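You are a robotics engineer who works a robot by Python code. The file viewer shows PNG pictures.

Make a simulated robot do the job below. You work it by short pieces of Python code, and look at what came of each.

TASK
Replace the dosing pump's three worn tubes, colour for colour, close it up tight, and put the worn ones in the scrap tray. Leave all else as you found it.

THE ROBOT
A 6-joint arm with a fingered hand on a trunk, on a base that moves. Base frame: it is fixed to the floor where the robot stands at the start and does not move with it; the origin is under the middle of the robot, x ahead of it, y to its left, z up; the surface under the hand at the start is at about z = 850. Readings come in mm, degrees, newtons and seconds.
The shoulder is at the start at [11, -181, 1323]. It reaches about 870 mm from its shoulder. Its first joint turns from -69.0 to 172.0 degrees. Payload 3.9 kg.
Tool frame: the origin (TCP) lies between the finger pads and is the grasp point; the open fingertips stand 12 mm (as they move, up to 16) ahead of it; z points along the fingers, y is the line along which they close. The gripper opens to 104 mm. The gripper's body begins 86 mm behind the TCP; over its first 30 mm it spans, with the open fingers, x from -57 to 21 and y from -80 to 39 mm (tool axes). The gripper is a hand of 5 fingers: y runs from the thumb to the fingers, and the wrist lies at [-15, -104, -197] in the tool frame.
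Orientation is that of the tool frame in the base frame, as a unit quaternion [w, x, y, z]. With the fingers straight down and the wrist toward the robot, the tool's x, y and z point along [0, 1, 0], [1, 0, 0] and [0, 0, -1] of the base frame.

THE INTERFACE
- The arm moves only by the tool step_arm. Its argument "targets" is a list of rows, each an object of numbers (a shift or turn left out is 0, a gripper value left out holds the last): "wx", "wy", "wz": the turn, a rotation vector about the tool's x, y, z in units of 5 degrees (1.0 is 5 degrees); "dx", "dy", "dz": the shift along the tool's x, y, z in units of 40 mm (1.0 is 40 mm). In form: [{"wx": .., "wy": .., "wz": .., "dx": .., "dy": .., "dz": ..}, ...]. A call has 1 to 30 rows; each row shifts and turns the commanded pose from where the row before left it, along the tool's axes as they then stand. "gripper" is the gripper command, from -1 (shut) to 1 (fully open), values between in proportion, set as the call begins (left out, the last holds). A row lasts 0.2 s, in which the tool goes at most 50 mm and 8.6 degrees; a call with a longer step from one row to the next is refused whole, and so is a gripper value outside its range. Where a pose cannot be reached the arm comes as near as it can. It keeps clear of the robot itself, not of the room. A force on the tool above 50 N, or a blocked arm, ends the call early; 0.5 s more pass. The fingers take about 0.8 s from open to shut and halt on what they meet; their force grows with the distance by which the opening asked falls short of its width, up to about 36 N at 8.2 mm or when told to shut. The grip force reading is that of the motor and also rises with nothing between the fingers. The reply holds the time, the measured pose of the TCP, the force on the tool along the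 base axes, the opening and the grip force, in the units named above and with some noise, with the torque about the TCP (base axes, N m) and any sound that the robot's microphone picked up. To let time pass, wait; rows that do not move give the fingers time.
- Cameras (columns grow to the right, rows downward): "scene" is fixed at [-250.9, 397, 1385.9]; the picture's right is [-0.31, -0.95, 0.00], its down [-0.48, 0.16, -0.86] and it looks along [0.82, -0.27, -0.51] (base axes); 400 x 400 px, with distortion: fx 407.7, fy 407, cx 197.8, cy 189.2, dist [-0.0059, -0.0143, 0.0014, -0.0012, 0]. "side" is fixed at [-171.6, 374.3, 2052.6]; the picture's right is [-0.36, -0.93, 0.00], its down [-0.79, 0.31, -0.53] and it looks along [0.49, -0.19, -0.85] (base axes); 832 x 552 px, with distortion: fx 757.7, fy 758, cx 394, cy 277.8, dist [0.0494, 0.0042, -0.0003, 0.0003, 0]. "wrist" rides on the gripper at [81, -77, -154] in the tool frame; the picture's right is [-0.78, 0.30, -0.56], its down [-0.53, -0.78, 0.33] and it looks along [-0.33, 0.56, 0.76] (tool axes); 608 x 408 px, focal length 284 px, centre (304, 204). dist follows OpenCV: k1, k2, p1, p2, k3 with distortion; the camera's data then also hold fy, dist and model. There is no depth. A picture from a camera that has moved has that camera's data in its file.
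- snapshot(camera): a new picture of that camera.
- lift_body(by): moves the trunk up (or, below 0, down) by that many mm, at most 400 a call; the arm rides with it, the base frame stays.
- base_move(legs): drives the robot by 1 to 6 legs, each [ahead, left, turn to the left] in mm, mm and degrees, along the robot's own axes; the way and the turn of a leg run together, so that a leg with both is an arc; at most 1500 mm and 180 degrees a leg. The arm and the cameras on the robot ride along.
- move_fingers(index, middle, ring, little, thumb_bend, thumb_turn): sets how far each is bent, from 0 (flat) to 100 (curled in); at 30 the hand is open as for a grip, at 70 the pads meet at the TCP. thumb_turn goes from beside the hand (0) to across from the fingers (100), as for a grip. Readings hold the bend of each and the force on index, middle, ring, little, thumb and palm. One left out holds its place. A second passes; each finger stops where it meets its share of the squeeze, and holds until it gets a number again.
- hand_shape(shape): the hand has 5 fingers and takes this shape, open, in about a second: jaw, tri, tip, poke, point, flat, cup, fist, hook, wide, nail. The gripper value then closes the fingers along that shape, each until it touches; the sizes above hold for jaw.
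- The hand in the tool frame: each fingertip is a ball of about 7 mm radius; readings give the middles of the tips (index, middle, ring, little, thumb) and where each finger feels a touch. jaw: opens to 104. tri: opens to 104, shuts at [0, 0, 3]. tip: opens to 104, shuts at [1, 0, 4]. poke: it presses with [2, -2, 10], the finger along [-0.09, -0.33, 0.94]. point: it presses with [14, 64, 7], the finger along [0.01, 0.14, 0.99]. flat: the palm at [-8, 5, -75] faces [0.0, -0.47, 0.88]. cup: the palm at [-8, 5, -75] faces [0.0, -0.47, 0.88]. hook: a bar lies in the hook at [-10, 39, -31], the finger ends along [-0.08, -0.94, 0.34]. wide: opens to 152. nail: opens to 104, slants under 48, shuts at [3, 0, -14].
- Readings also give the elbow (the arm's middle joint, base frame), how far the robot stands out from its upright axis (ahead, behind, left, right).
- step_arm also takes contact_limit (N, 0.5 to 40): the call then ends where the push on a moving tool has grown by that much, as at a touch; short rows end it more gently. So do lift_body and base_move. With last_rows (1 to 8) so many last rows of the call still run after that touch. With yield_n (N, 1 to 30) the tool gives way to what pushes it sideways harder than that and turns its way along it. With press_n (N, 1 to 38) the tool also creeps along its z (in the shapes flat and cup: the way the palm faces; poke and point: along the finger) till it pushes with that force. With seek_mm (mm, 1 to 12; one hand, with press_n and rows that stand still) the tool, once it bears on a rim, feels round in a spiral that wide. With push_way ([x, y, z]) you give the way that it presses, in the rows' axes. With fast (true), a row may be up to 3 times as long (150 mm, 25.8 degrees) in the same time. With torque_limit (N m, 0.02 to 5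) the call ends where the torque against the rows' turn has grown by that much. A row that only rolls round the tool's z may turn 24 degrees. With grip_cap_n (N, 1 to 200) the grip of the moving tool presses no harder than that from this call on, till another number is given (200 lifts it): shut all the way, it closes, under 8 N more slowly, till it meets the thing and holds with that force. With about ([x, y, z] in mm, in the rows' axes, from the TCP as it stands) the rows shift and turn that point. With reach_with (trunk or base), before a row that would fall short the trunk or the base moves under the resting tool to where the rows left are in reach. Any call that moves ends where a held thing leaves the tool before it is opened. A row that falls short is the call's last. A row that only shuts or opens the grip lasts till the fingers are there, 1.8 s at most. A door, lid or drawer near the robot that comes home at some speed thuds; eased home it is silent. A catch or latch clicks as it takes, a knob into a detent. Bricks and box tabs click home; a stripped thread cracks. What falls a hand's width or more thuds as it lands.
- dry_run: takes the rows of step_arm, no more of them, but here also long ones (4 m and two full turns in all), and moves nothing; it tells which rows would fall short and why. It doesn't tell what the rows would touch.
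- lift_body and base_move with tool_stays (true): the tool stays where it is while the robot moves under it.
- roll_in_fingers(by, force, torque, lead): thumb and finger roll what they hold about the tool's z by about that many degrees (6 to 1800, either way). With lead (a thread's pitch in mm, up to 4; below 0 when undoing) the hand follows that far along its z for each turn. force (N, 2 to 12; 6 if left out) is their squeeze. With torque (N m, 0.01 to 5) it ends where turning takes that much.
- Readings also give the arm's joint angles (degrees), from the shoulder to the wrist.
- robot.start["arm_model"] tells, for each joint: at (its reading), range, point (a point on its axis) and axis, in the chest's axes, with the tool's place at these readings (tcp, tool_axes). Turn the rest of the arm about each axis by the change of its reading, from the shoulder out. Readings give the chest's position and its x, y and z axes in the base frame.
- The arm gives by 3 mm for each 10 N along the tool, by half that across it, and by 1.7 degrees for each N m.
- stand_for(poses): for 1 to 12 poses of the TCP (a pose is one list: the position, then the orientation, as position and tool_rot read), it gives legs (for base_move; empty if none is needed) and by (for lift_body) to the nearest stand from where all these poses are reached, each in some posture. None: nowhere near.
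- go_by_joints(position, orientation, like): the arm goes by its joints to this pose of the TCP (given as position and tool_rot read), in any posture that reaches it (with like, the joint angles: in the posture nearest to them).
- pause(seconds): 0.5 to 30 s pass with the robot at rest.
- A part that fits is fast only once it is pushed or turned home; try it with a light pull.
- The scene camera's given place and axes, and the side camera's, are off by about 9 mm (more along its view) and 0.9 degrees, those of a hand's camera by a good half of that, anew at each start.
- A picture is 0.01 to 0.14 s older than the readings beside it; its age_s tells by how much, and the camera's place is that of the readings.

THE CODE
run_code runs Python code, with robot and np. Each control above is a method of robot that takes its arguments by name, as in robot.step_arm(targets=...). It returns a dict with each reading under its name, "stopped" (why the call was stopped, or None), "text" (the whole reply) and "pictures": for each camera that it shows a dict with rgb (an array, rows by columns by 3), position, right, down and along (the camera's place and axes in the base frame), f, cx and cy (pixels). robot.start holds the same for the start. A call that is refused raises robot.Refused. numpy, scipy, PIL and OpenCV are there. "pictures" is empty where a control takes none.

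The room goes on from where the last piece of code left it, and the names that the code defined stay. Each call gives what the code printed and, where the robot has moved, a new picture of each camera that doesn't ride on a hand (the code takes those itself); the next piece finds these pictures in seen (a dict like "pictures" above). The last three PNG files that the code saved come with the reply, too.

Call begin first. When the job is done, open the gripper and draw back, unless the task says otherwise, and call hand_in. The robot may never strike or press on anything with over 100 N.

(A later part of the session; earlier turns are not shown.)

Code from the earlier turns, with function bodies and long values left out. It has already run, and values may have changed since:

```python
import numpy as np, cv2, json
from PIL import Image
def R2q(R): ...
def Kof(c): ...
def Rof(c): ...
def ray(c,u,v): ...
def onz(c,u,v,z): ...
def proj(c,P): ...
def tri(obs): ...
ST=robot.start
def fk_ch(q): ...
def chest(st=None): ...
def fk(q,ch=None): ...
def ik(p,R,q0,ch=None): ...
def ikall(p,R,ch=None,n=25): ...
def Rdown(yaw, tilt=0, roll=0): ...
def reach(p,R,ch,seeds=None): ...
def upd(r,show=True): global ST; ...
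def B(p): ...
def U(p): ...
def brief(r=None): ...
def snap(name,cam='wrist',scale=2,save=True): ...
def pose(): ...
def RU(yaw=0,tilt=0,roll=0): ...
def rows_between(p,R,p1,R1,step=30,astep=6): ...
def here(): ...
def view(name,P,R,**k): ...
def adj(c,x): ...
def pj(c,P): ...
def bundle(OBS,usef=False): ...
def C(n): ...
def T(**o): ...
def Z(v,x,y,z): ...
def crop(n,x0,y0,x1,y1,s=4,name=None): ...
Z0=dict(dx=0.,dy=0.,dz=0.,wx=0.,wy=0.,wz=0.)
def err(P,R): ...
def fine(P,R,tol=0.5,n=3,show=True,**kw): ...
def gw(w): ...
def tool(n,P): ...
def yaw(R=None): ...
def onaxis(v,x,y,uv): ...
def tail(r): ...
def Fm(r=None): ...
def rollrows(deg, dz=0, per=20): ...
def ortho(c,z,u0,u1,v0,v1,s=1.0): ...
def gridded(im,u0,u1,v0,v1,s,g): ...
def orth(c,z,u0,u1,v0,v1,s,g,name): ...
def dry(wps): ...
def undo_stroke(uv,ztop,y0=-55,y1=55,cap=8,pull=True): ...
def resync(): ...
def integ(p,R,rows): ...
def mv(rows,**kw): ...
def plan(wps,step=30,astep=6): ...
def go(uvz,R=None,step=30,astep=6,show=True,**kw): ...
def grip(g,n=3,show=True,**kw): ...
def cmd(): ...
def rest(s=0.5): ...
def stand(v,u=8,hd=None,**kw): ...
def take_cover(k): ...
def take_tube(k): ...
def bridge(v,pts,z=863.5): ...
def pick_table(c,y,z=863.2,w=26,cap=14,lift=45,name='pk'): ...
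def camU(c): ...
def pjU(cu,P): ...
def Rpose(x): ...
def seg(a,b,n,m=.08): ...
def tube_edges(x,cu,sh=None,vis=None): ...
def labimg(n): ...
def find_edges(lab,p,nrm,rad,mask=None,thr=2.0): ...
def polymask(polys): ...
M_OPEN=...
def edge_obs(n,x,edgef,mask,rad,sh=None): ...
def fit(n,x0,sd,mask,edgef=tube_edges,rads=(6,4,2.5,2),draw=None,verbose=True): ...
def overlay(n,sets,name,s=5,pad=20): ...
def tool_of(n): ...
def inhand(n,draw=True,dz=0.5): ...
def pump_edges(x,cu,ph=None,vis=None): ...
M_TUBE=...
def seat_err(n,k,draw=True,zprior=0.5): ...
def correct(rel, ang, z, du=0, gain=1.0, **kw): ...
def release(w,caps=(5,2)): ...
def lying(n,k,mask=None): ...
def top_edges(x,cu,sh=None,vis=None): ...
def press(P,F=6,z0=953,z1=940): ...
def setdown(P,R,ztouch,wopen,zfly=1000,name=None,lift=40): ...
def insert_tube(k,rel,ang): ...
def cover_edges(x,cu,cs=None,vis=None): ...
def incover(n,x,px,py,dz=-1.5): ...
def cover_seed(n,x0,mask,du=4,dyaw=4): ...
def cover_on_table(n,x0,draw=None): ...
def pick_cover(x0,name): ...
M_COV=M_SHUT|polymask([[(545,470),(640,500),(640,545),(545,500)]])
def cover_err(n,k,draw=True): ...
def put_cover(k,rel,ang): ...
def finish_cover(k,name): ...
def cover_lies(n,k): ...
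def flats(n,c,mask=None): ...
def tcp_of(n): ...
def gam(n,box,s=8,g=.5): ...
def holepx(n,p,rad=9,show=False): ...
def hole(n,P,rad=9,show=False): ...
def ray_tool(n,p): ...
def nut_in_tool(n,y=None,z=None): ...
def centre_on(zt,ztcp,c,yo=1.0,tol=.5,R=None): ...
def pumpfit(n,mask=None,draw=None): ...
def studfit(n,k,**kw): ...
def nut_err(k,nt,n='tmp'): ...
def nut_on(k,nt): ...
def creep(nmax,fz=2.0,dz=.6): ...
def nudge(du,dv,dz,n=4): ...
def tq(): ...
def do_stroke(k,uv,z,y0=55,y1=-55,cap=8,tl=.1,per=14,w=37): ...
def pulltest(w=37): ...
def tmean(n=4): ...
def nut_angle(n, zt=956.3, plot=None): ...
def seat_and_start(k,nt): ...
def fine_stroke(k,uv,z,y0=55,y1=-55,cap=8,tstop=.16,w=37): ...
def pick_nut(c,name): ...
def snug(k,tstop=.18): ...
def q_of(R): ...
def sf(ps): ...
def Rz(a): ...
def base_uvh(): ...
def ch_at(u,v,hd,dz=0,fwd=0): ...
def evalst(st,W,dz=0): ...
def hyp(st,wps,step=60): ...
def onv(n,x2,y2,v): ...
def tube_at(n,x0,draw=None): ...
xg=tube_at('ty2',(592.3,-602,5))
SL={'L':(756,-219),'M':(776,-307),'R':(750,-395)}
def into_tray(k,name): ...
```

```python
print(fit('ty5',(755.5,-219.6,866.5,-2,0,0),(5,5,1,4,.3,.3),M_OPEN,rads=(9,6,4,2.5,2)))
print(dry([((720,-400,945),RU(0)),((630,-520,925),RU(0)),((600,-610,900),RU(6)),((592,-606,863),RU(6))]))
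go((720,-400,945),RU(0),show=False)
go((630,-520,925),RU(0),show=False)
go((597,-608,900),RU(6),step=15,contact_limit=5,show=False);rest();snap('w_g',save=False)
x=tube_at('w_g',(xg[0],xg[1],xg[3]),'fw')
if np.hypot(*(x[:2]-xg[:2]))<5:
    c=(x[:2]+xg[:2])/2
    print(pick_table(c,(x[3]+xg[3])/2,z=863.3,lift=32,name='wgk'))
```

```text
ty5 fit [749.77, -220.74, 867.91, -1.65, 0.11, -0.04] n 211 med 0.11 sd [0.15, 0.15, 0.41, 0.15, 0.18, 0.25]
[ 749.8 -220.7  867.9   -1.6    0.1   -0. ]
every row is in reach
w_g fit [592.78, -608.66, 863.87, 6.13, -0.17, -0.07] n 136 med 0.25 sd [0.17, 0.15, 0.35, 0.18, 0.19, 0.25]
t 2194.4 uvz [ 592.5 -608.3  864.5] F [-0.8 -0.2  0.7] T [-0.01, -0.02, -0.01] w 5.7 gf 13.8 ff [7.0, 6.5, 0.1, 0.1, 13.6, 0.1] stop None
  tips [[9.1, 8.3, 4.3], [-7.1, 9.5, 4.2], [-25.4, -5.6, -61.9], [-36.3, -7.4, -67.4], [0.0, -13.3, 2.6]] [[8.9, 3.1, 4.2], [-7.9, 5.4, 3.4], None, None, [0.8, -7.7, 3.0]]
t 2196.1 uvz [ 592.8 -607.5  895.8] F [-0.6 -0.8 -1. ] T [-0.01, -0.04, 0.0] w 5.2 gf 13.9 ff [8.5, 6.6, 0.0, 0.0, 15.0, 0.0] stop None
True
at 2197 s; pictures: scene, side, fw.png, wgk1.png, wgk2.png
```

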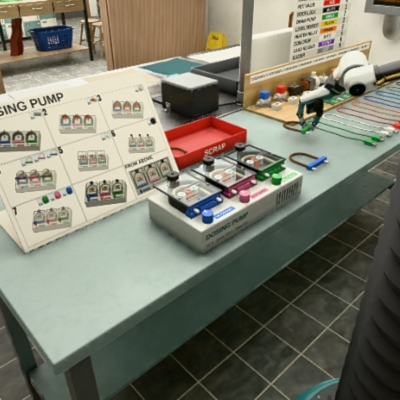

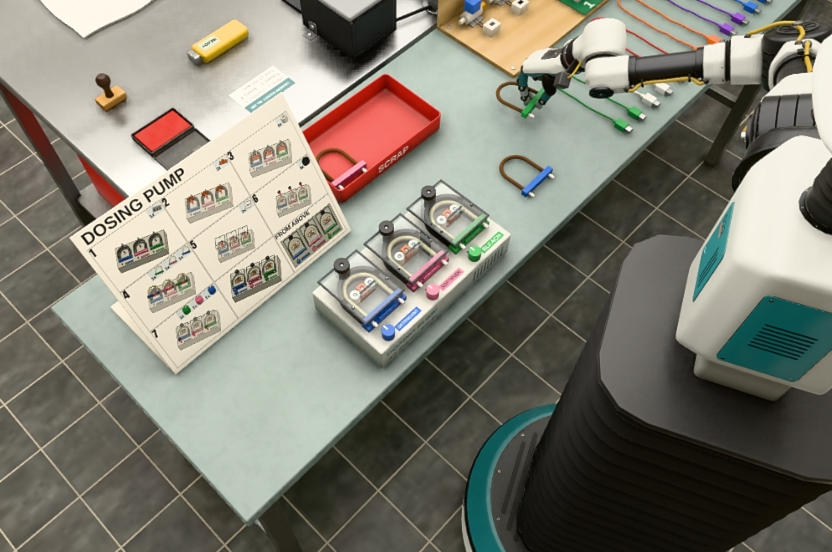

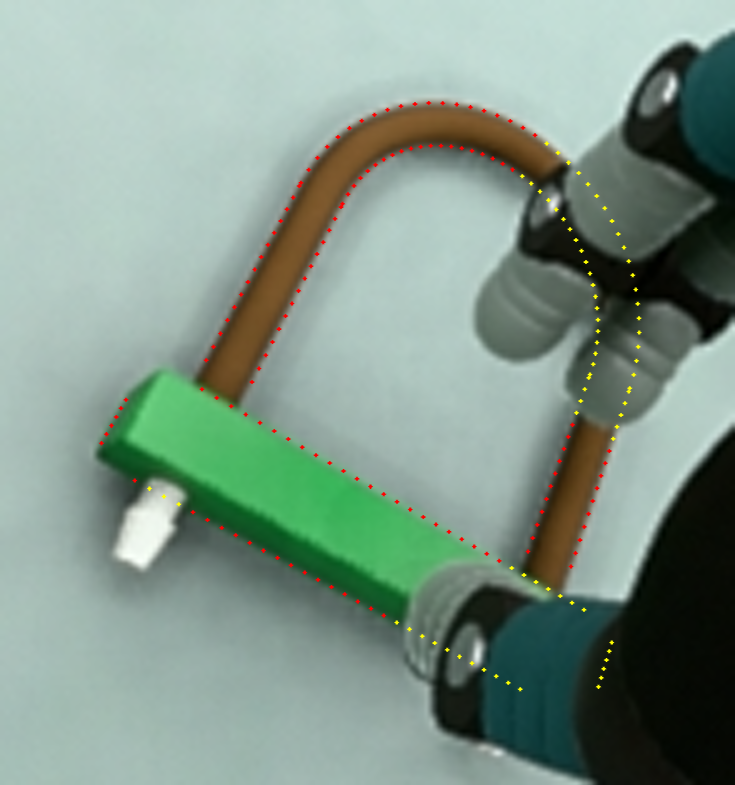

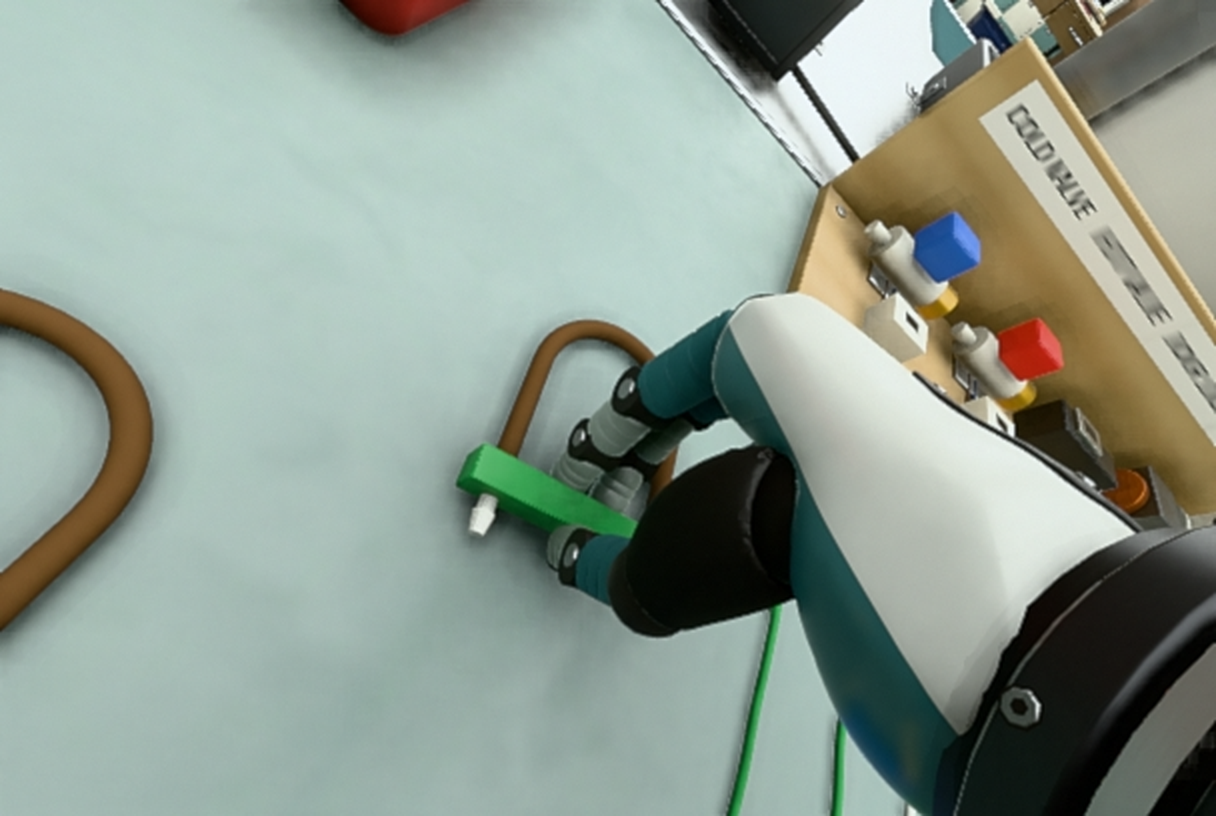

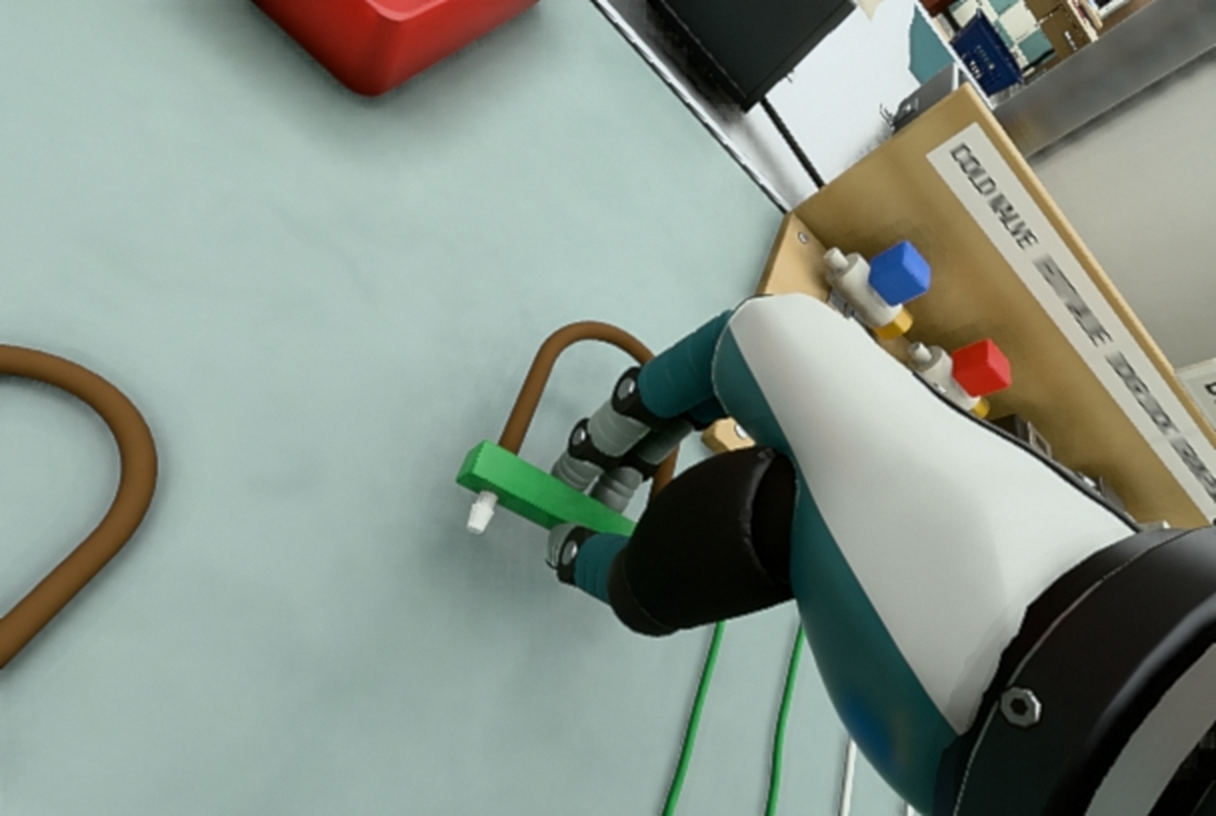

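```python
def inhand(n):
    t,Rt=tcp_of(n);y=np.degrees(np.arctan2(Rt[1,1],Rt[0,1]))
    x=fit(n,(t[0],t[1],t[2],y,0,0),(4,4,1.5,5,3,3),M_TUBE,rads=(7,5,3,2,2));return x[:3]-t,x[3]-y,x[4],x[5]
ih=inhand('wgk2');print(ih)
def into_tray(k,name,ih):
    P=np.array(SL[k])-ih[0][:2];R=RU(-2-ih[1])
    print(dry([((P[0],P[1],935),R),((P[0],P[1],862),R)])[:100])
    go((P[0],P[1],935),R,step=15,contact_limit=5,show=False)
    if ST['stopped']: brief();return False
    go((P[0],P[1],882),R,step=5,contact_limit=3,show=False)
    if ST['stopped']: brief();return False
    go((P[0],P[1],860),R,step=.9,contact_limit=1.8,show=False);rest()
    for i in range(6):
        if Fm()[2]>0.9: break
        mv([dict(dz=0.8/40)]+[dict(Z0)]*3)
    print('down at',here(),Fm())
    if abs(here()[2]-866)>6: print('unexpected height');snap(name);return False
    release(26);rest()
    p=cmd();go((p[0],p[1],900),R,step=5,contact_limit=3,show=False)
    go((p[0]-5,p[1]-30,945),R,step=10,contact_limit=4,show=False);rest();snap(name);return True
SL['M']=(772,-308)
go((615,-520,905),RU(3),step=15,show=False)
go((630,-495,940),RU(0),step=15,show=False)
go((740,-390,945),RU(-4),step=20,show=False)
print(into_tray('M','ty6',ih))
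```

```text
wgk2 fit [592.51, -606.87, 895.98, 9.42, 1.03, -0.08] n 8 med 0.03 sd [0.87, 1.77, 1.45, 2.05, 2.47, 2.65]
(array([-0.2, -0.8, -0. ]), np.float64(3.444715734631485), np.float64(1.0292875725521866), np.float64(-0.081880385678711))
every row is in reach
down at [ 773.9 -307.5  867.4] [ 0.2 -0.2  0.9]
eased [2.8, 1.1, 0.1, 0.0, 3.9, 0.1] [0.2 0.3 1. ]
True
at 2223 s; pictures: scene, side, ty6.png
```

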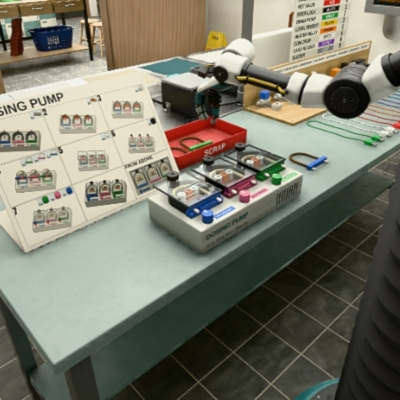

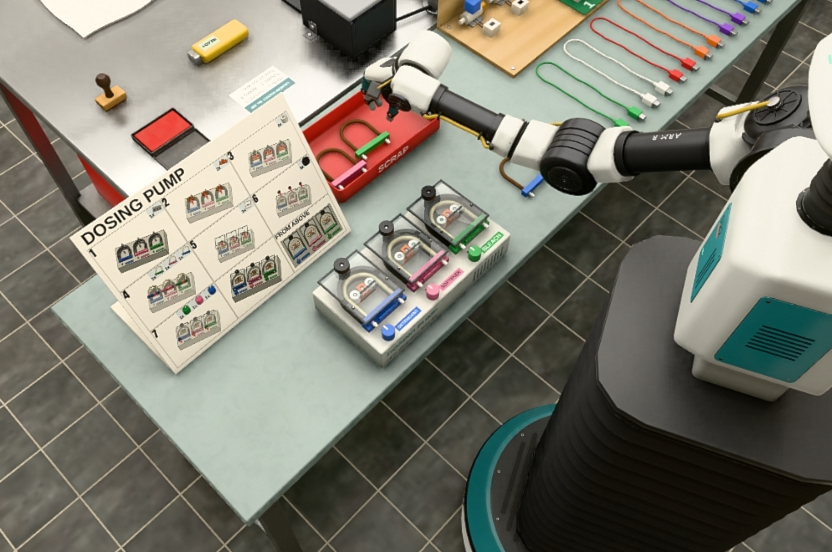

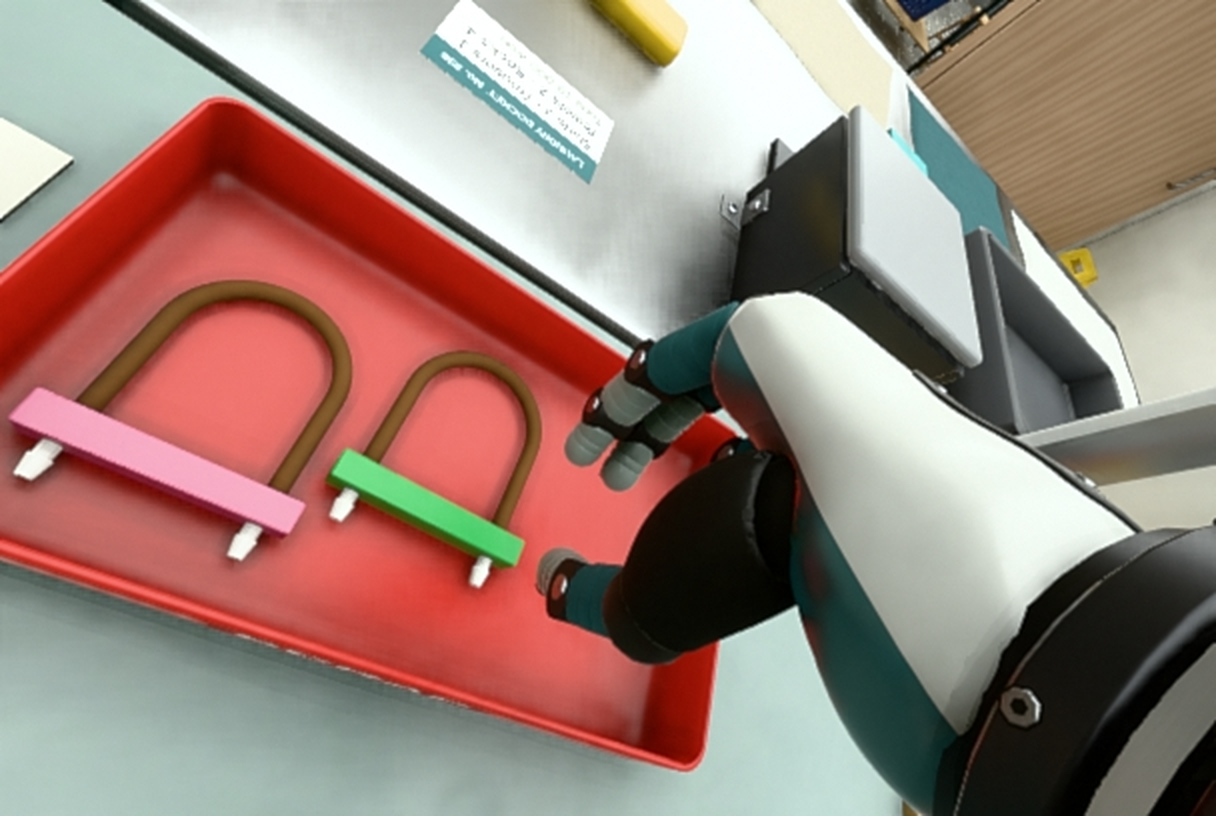

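```python
print(fit('ty6',(773,-308,867,-2,0,0),(5,5,1,4,.3,.3),M_OPEN,rads=(9,6,4,2.5,2)))
print('rim near',[Z('ty6',*p,896.5).round(1).tolist() for p in[(10,548),(400,682),(675,762)]],'right',[Z('ty6',*p,896.5).round(1).tolist() for p in[(703,745),(715,660)]],'floor right',[Z('ty6',*p,854).round(1).tolist() for p in[(640,735),(650,690)]])
print(dry([((700,-420,945),RU(0)),((600,-480,915),RU(0)),((480,-485,895),RU(2)),((470,-471,863),RU(2))]))
go((700,-420,945),RU(0),show=False)
go((600,-480,915),RU(0),show=False)
go((500,-490,900),RU(2),step=15,contact_limit=5,show=False);rest();snap('w_b',save=False)
xb=tube_at('w_b',(470,-471,2),'fw')
```

```text
ty6 fit [771.3, -307.06, 867.73, -3.51, -0.01, -0.01] n 211 med 0.07 sd [0.14, 0.13, 0.4, 0.14, 0.17, 0.25]
[ 771.3 -307.1  867.7   -3.5   -0.    -0. ]
rim near [[709.5, -203.1, 896.5], [705.7, -311.3, 896.5], [706.3, -432.1, 896.5]] right [[715.4, -446.4, 896.5], [750.4, -447.5, 896.5]] floor right [[715.0, -445.2, 854.0], [735.5, -446.5, 854.0]]
every row is in reach
w_b fit [468.12, -472.3, 864.37, 1.01, -0.19, -0.21] n 186 med 0.22 sd [0.09, 0.12, 0.3, 0.13, 0.16, 0.24]
at 2232 s; pictures: scene, side, fw.png
```

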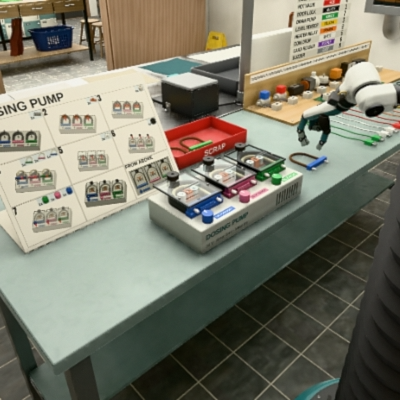

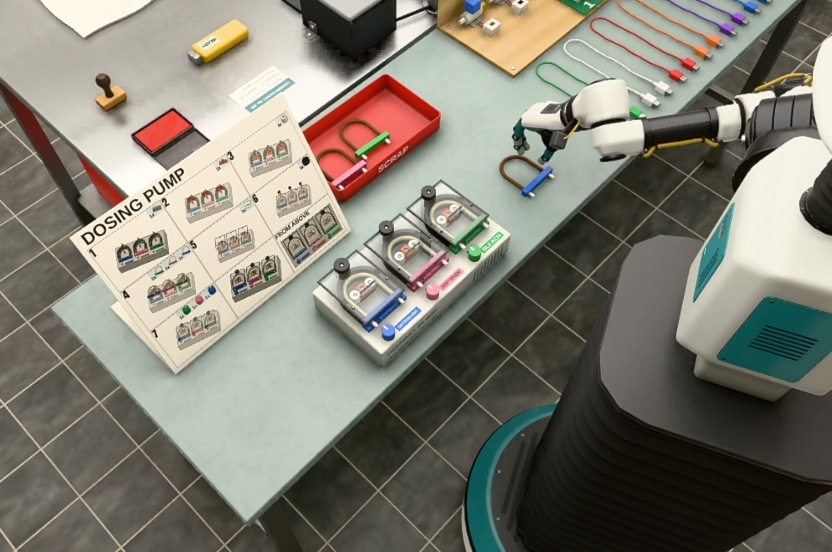

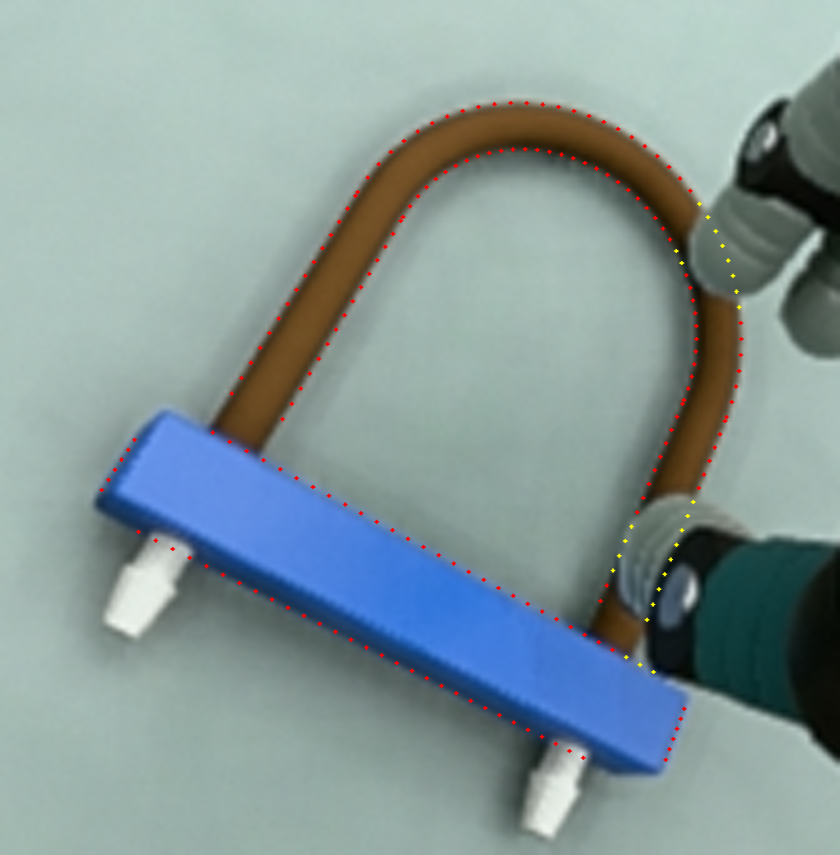

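```python
print(dry([((xb[0],xb[1],900),RU(1)),((xb[0],xb[1],863),RU(1)),((xb[0],xb[1],893),RU(1)),((627,-480,905),RU(0))]))
ok=pick_table(xb[:2]+[.5,0],xb[3],z=863.3,lift=30,name='wbk');print(ok)
t,Rt=tcp_of('wbk2');y=np.degrees(np.arctan2(Rt[1,1],Rt[0,1]))
x=fit('wbk2',(t[0],t[1],t[2],y,0,0),(4,4,1.5,5,3,3),M_COV,rads=(7,5,3,2,2),draw='fw');print(x[:3]-t,x[3]-y)
```

```text
every row is in reach
t 2239.7 uvz [ 469.1 -471.4  864.8] F [ 0.6 -1.1  0.1] T [0.02, 0.0, -0.03] w 6.3 gf 13.7 ff [7.4, 6.9, 0.0, 0.0, 14.2, 0.0] stop None
  tips [[8.3, 9.5, 4.4], [-8.6, 9.2, 4.6], [-24.5, -5.9, -63.1], [-35.9, -6.5, -68.6], [-0.1, -13.1, 2.9]] [[8.6, 5.2, 4.4], [-8.8, 5.1, 4.8], None, None, [-0.5, -7.7, 3.3]]
t 2241.2 uvz [ 467.4 -473.1  894.3] F [ 0.1  0.5 -0.3] T [-0.03, -0.02, 0.01] w 6.4 gf 13.7 ff [7.5, 7.0, 0.0, 0.0, 14.5, 0.0] stop None
True
wbk2 fit [469.19, -473.1, 893.0, 1.03, 0.92, -1.44] n 102 med 0.31 sd [0.42, 0.21, 0.8, 0.19, 0.35, 0.59]
[ 0.6 -0.8 -0. ] -0.2705566100054413
at 2242 s; pictures: scene, side, wbk1.png, wbk2.png, fw.png
```

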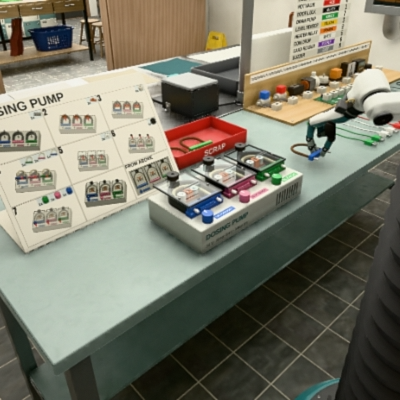

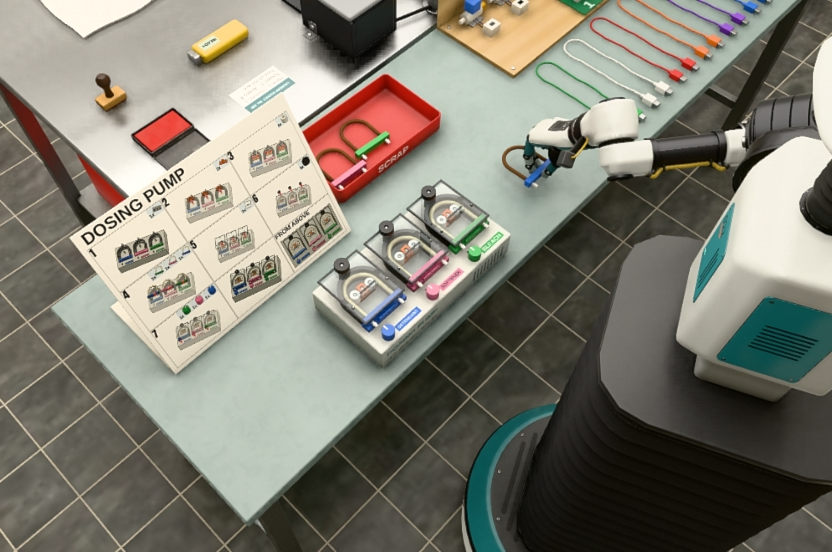

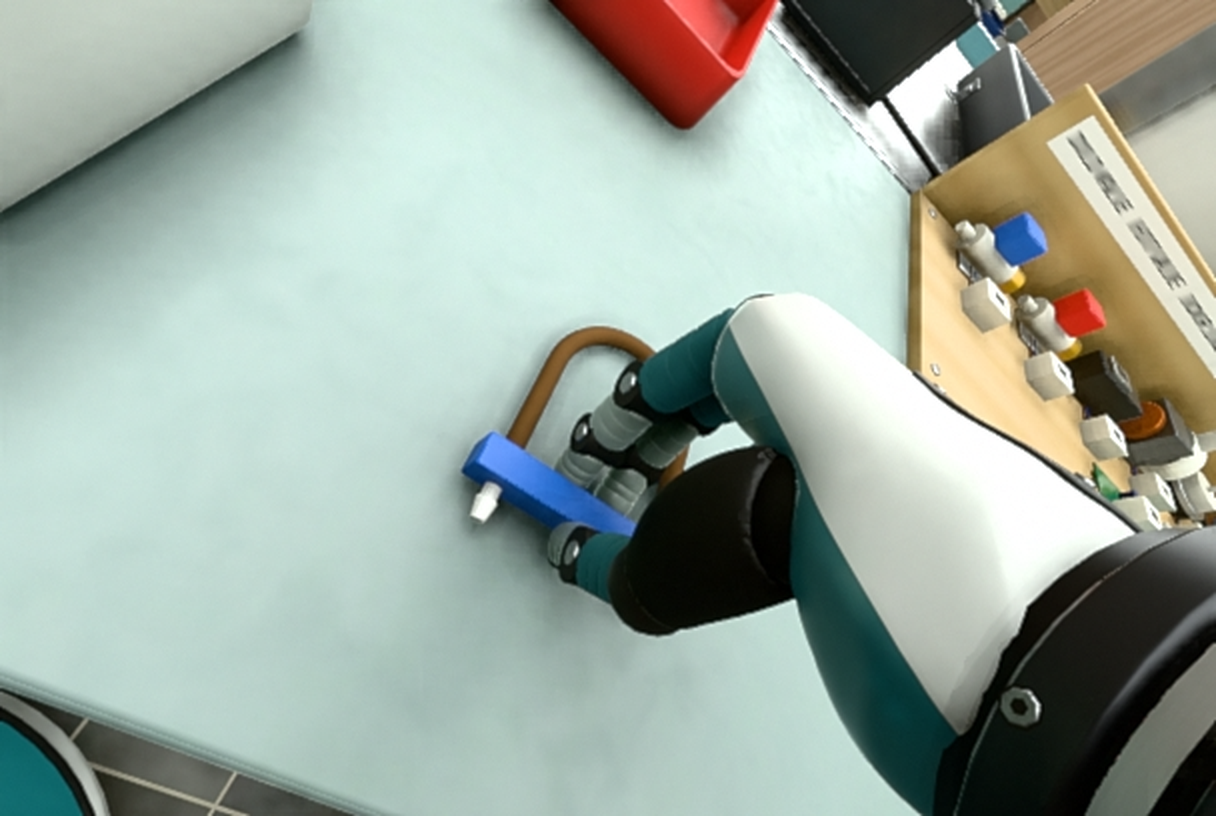

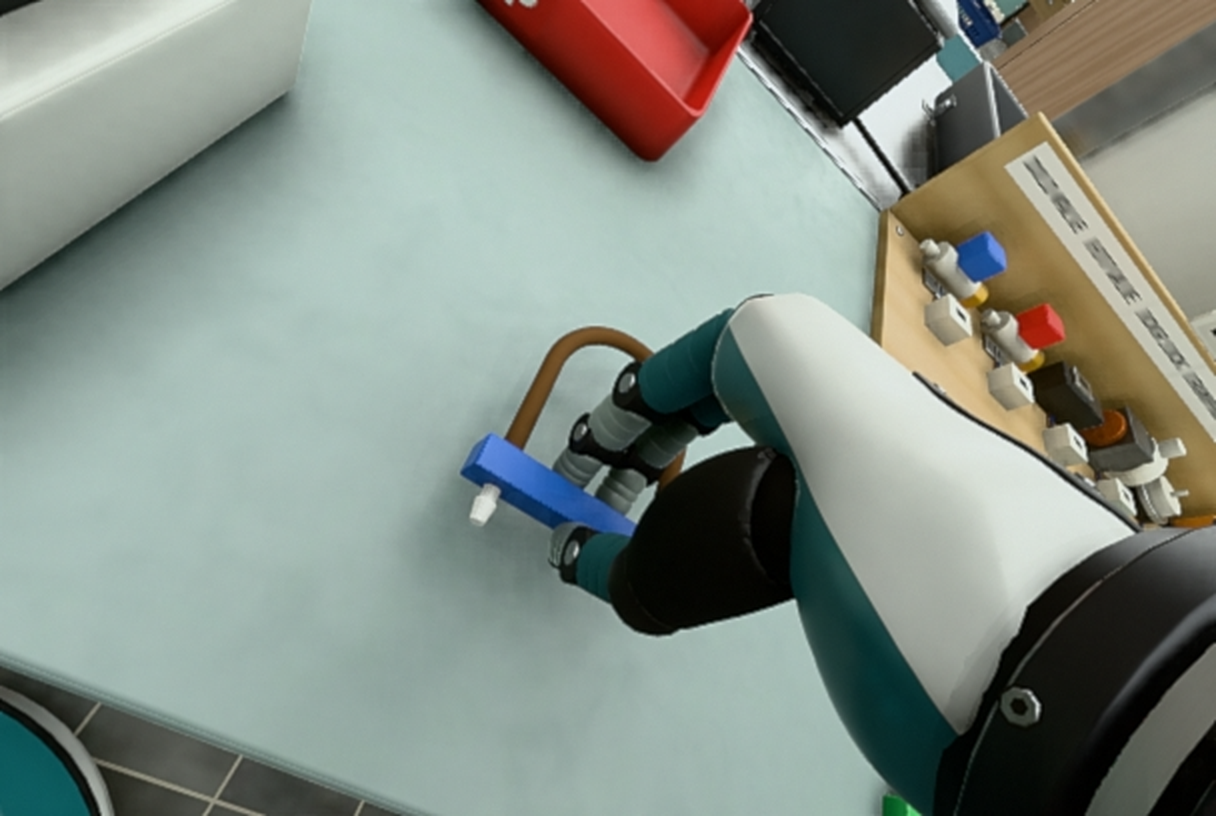

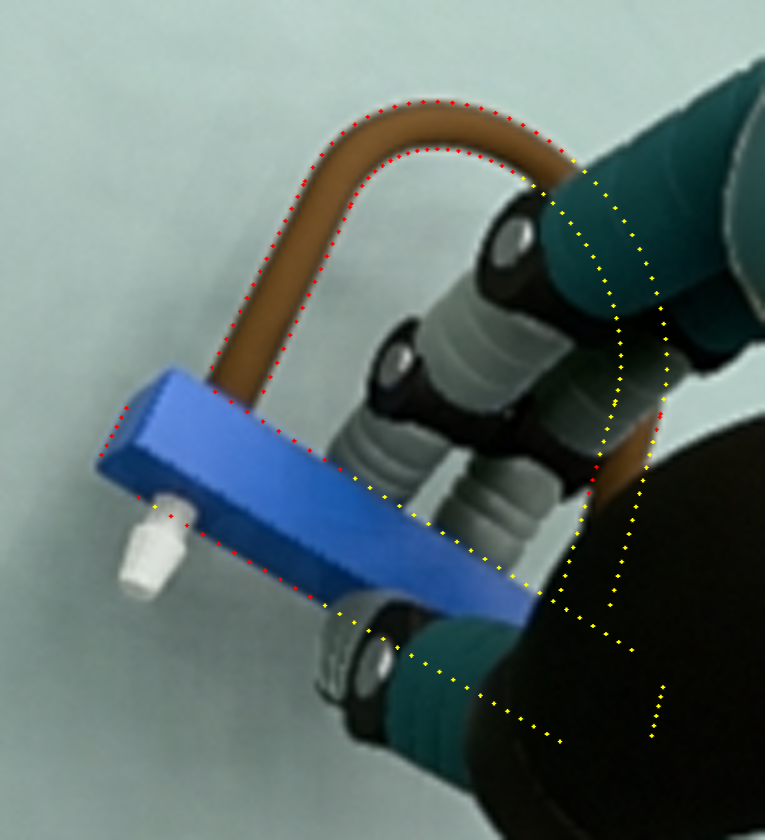

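```python
go((600,-485,900),RU(0),step=15,show=False)
go((630,-485,940),RU(0),step=15,show=False)
P=(755,-395.5);R=RU(-1)
go((P[0],P[1],942),R,step=15,show=False)
go((P[0],P[1],925),R,step=5,contact_limit=3,show=False)
if not ST['stopped']: go((P[0],P[1],884),R,step=3,contact_limit=2.5,show=False)
brief()
if not ST['stopped']:
    go((P[0],P[1],861),R,step=.9,contact_limit=1.8,show=False);rest()
    for i in range(6):
        if Fm()[2]>0.9: break
        mv([dict(dz=0.8/40)]+[dict(Z0)]*3)
    print('down at',here(),Fm())
    if abs(here()[2]-866.5)<4:
        release(20);rest();print(Fm())
        p=cmd();go((p[0],p[1],900),R,step=4,contact_limit=3,show=False)
        go((p[0]-5,p[1]-25,960),R,step=10,contact_limit=4,show=False)
rest();snap('ty7');brief()
```

```text
t 2253.3 uvz [ 755.3 -395.5  882.1] F [-0.1  0.   0.3] T [0.01, -0.02, 0.02] w 4.5 gf 13.6 ff [7.6, 6.5, 0.1, 0.0, 14.2, 0.1] stop None
down at [ 755.3 -396.3  866.9] [0.1 0.9 0.9]
eased [1.7, 2.3, 0.1, 0.1, 3.9, 0.0] [0.1 0.  0.9]
[ 0.4 -0.2  0. ]
t 2268.4 uvz [ 750.9 -421.7  961.6] F [ 0.  -0.2 -0.1] T [-0.01, -0.02, -0.01] w 23.0 gf 0.0 ff [0.0, 0.0, 0.0, 0.0, 0.0, 0.1] stop None
at 2268 s; pictures: scene, side, ty7.png
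```

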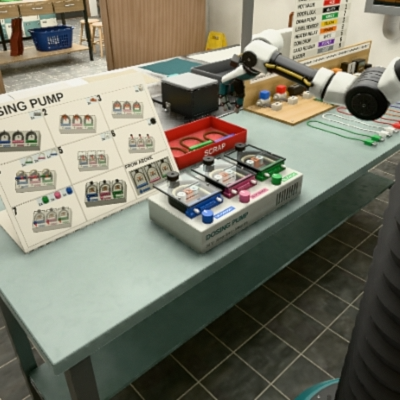

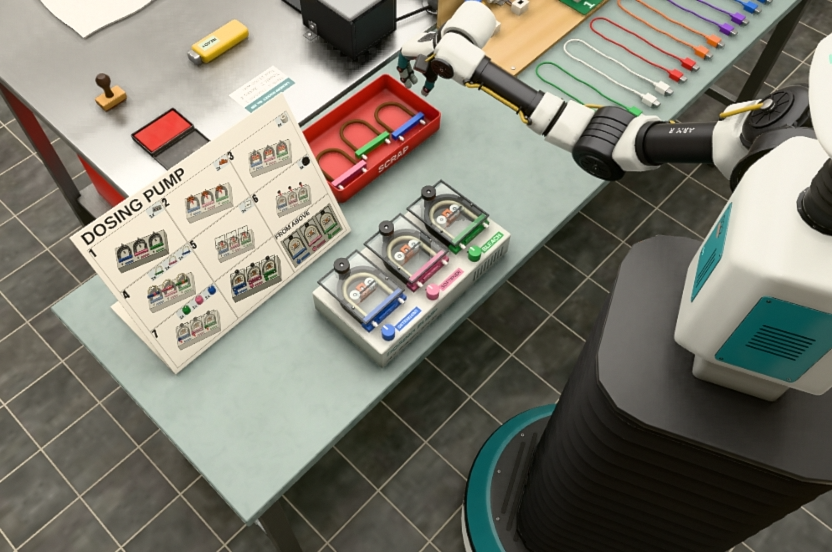

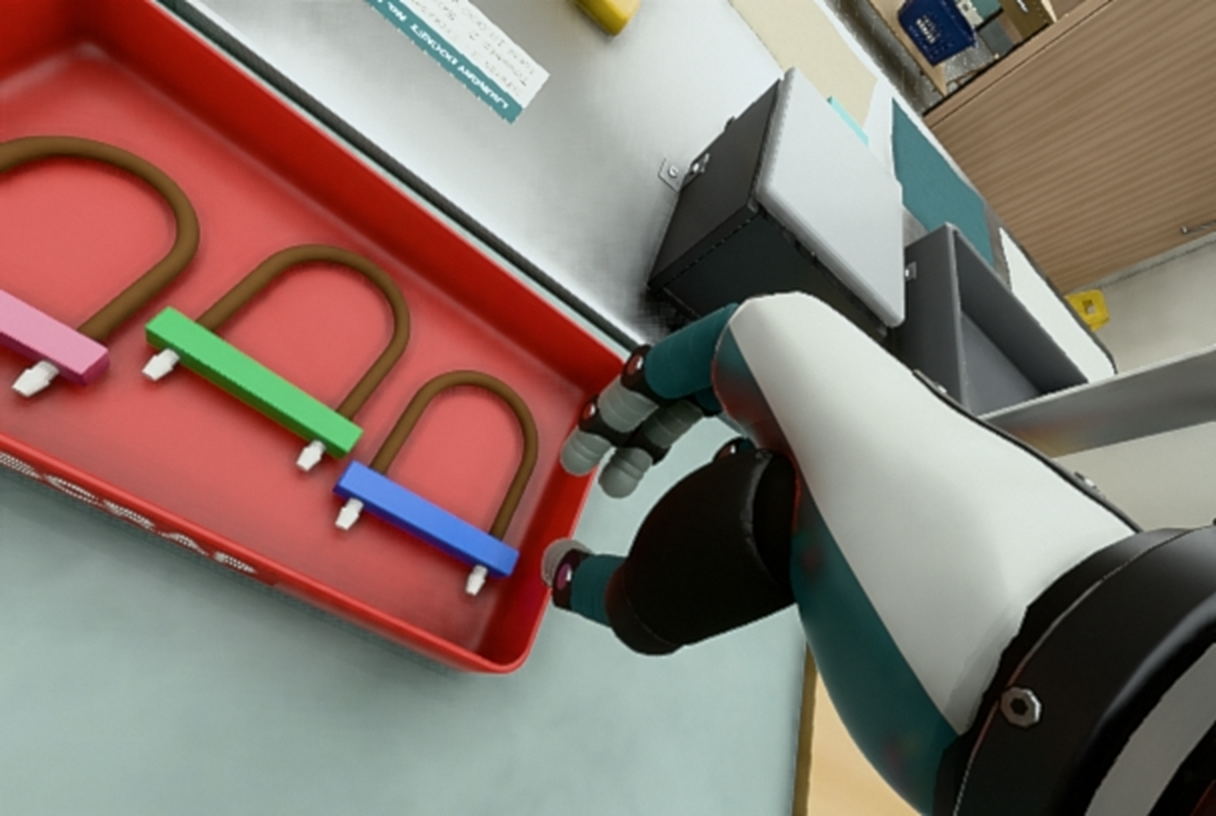

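```python
go((630,-480,975),RU(0),show=False)
r=upd(robot.base_move(legs=[[0.,0.,-24.]],tool_stays=True),False);rest();resync();print(base_uvh(),here(),r['stopped'])
go((560,-500,1030),RU(0),show=False)
stand(40)
view('fin1',(520,-290,1030),RU(0))
cover_lies('fin1','g');cover_lies('fin1','p')
stand(150)
view('fin2',(520,-150,1030),RU(0))
cover_lies('fin2','p');cover_lies('fin2','b')
```

```text
(np.float64(11.640182403142953), np.float64(-244.94855817828682), np.float64(-0.23399721048944144)) [ 630.4 -474.1  972.9] None
base [12.  43.2  0. ] -0.4 tcp [ 555.5 -216.6 1029.8] -0.2 None
t 2280.4 uvz [ 517.6 -292.2 1030.7] F [-0.7 -0.3 -0.7] T [-0.01, 0.0, -0.02] w 23.0 gf 0.2 ff [0.0, 0.1, 0.1, 0.0, 0.1, 0.1] stop None
fin1 g cover-seat [-0.9, 0.73, 0.1] [0.16, -0.44, 0.12]
fin1 p cover-seat [0.26, -0.27, -0.43] [-0.1, -0.44, -0.01]
base [  1.1 147.9   0. ] -0.2 tcp [ 515.  -185.7 1030.1] -0.0 None
t 2284.9 uvz [ 518.5 -147.7 1029.5] F [-0.5  0.4  0.1] T [0.01, 0.0, 0.0] w 23.0 gf 0.0 ff [0.0, 0.0, 0.1, 0.1, 0.0, 0.0] stop None
fin2 p cover-seat [0.21, -0.05, -0.3] [-0.06, -0.38, -0.09]
fin2 b cover-seat [0.61, 0.89, -0.32] [-0.12, -0.51, -0.16]
at 2285 s; pictures: scene, side, fin1.png, fin2.png
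```

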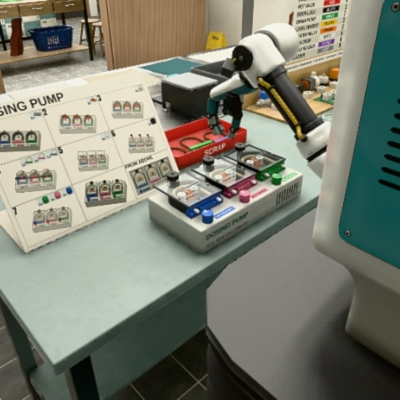

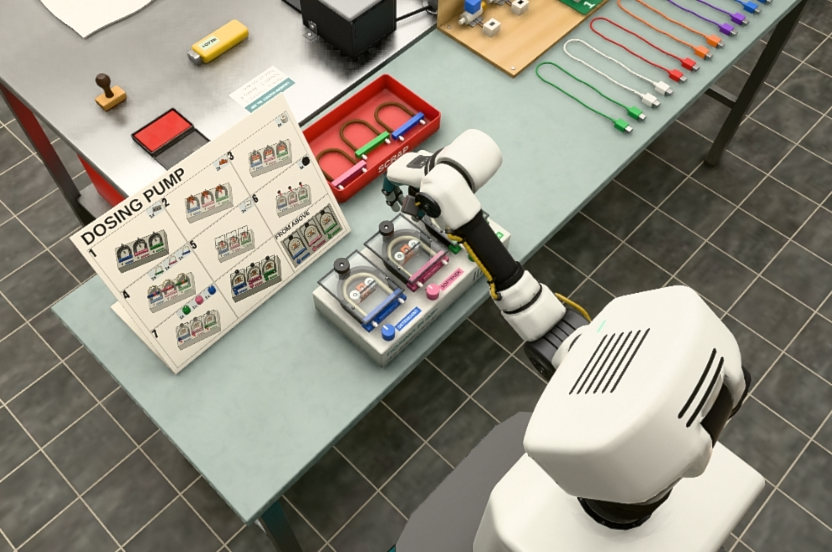

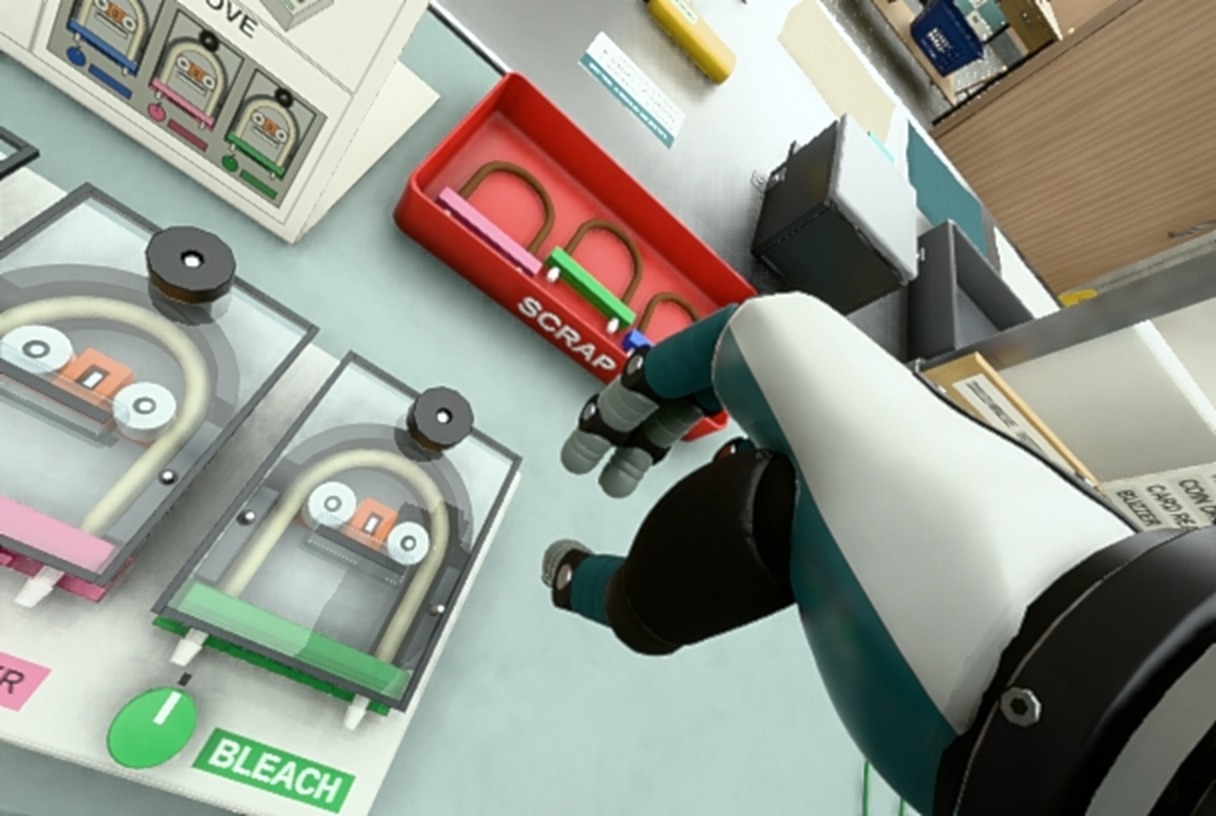

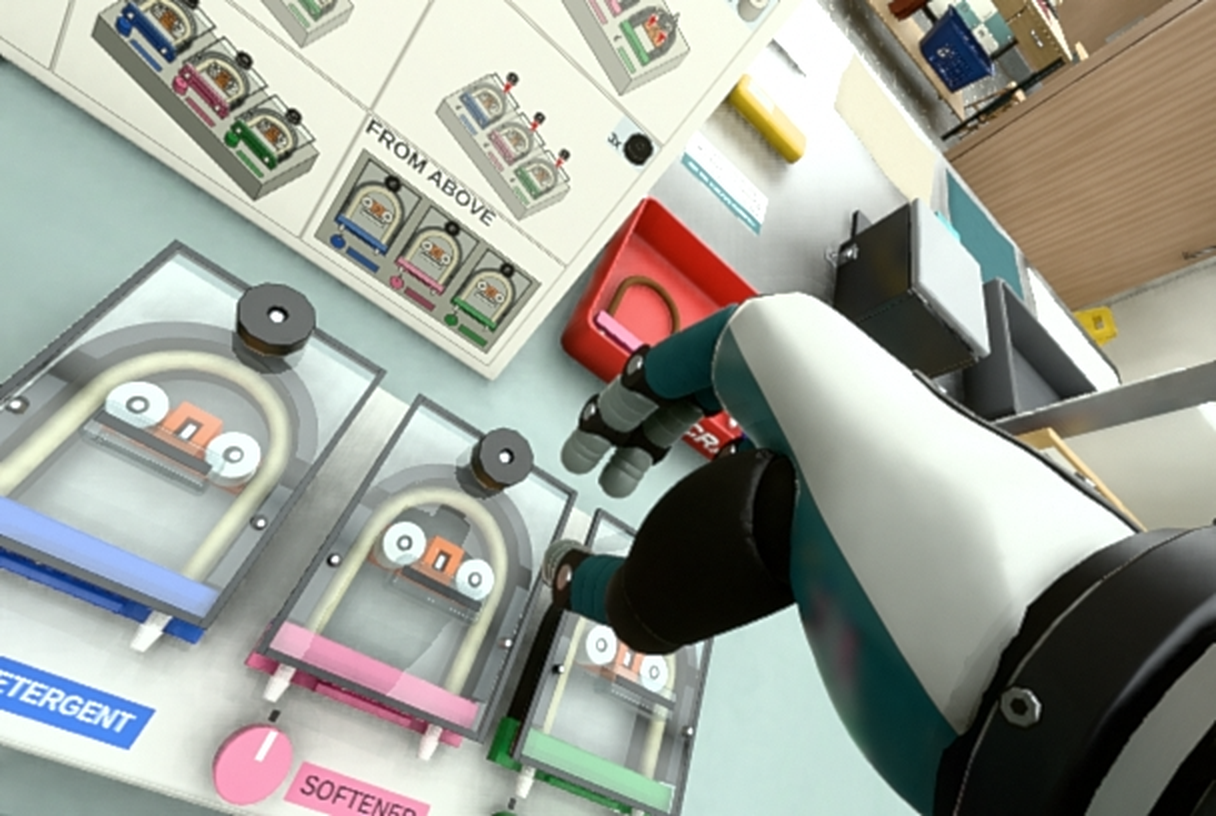

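```python
go((540,-200,1050),RU(0),show=False)
grip(1,n=4,show=False,grip_cap_n=200)
stand(-60,u=-40)
r=upd(robot.base_move(legs=[[-180.,0.,0.]]),False);rest(1);resync();brief()
a=robot.start['pictures']['side']['rgb'];b=robot.snapshot(camera='side')['pictures']['side']['rgb']
Image.fromarray(np.vstack([a[:400,40:720],b[:400,40:720]])).resize((1190,1400),Image.LANCZOS).save('cmp.png')
```

```text
base [-37.  -56.2   0. ] -0.4 tcp [ 501.6 -405.4 1051. ] -0.2 None
t 2297.8 uvz [ 364.1 -404.2 1049.3] F [ 1.  -0.1 -0.2] T [0.02, 0.01, -0.01] w 101.0 gf 0.1 ff [0.0, 0.0, 0.0, 0.0, 0.0, 0.0] stop None
at 2298 s; pictures: scene, side, cmp.png
```

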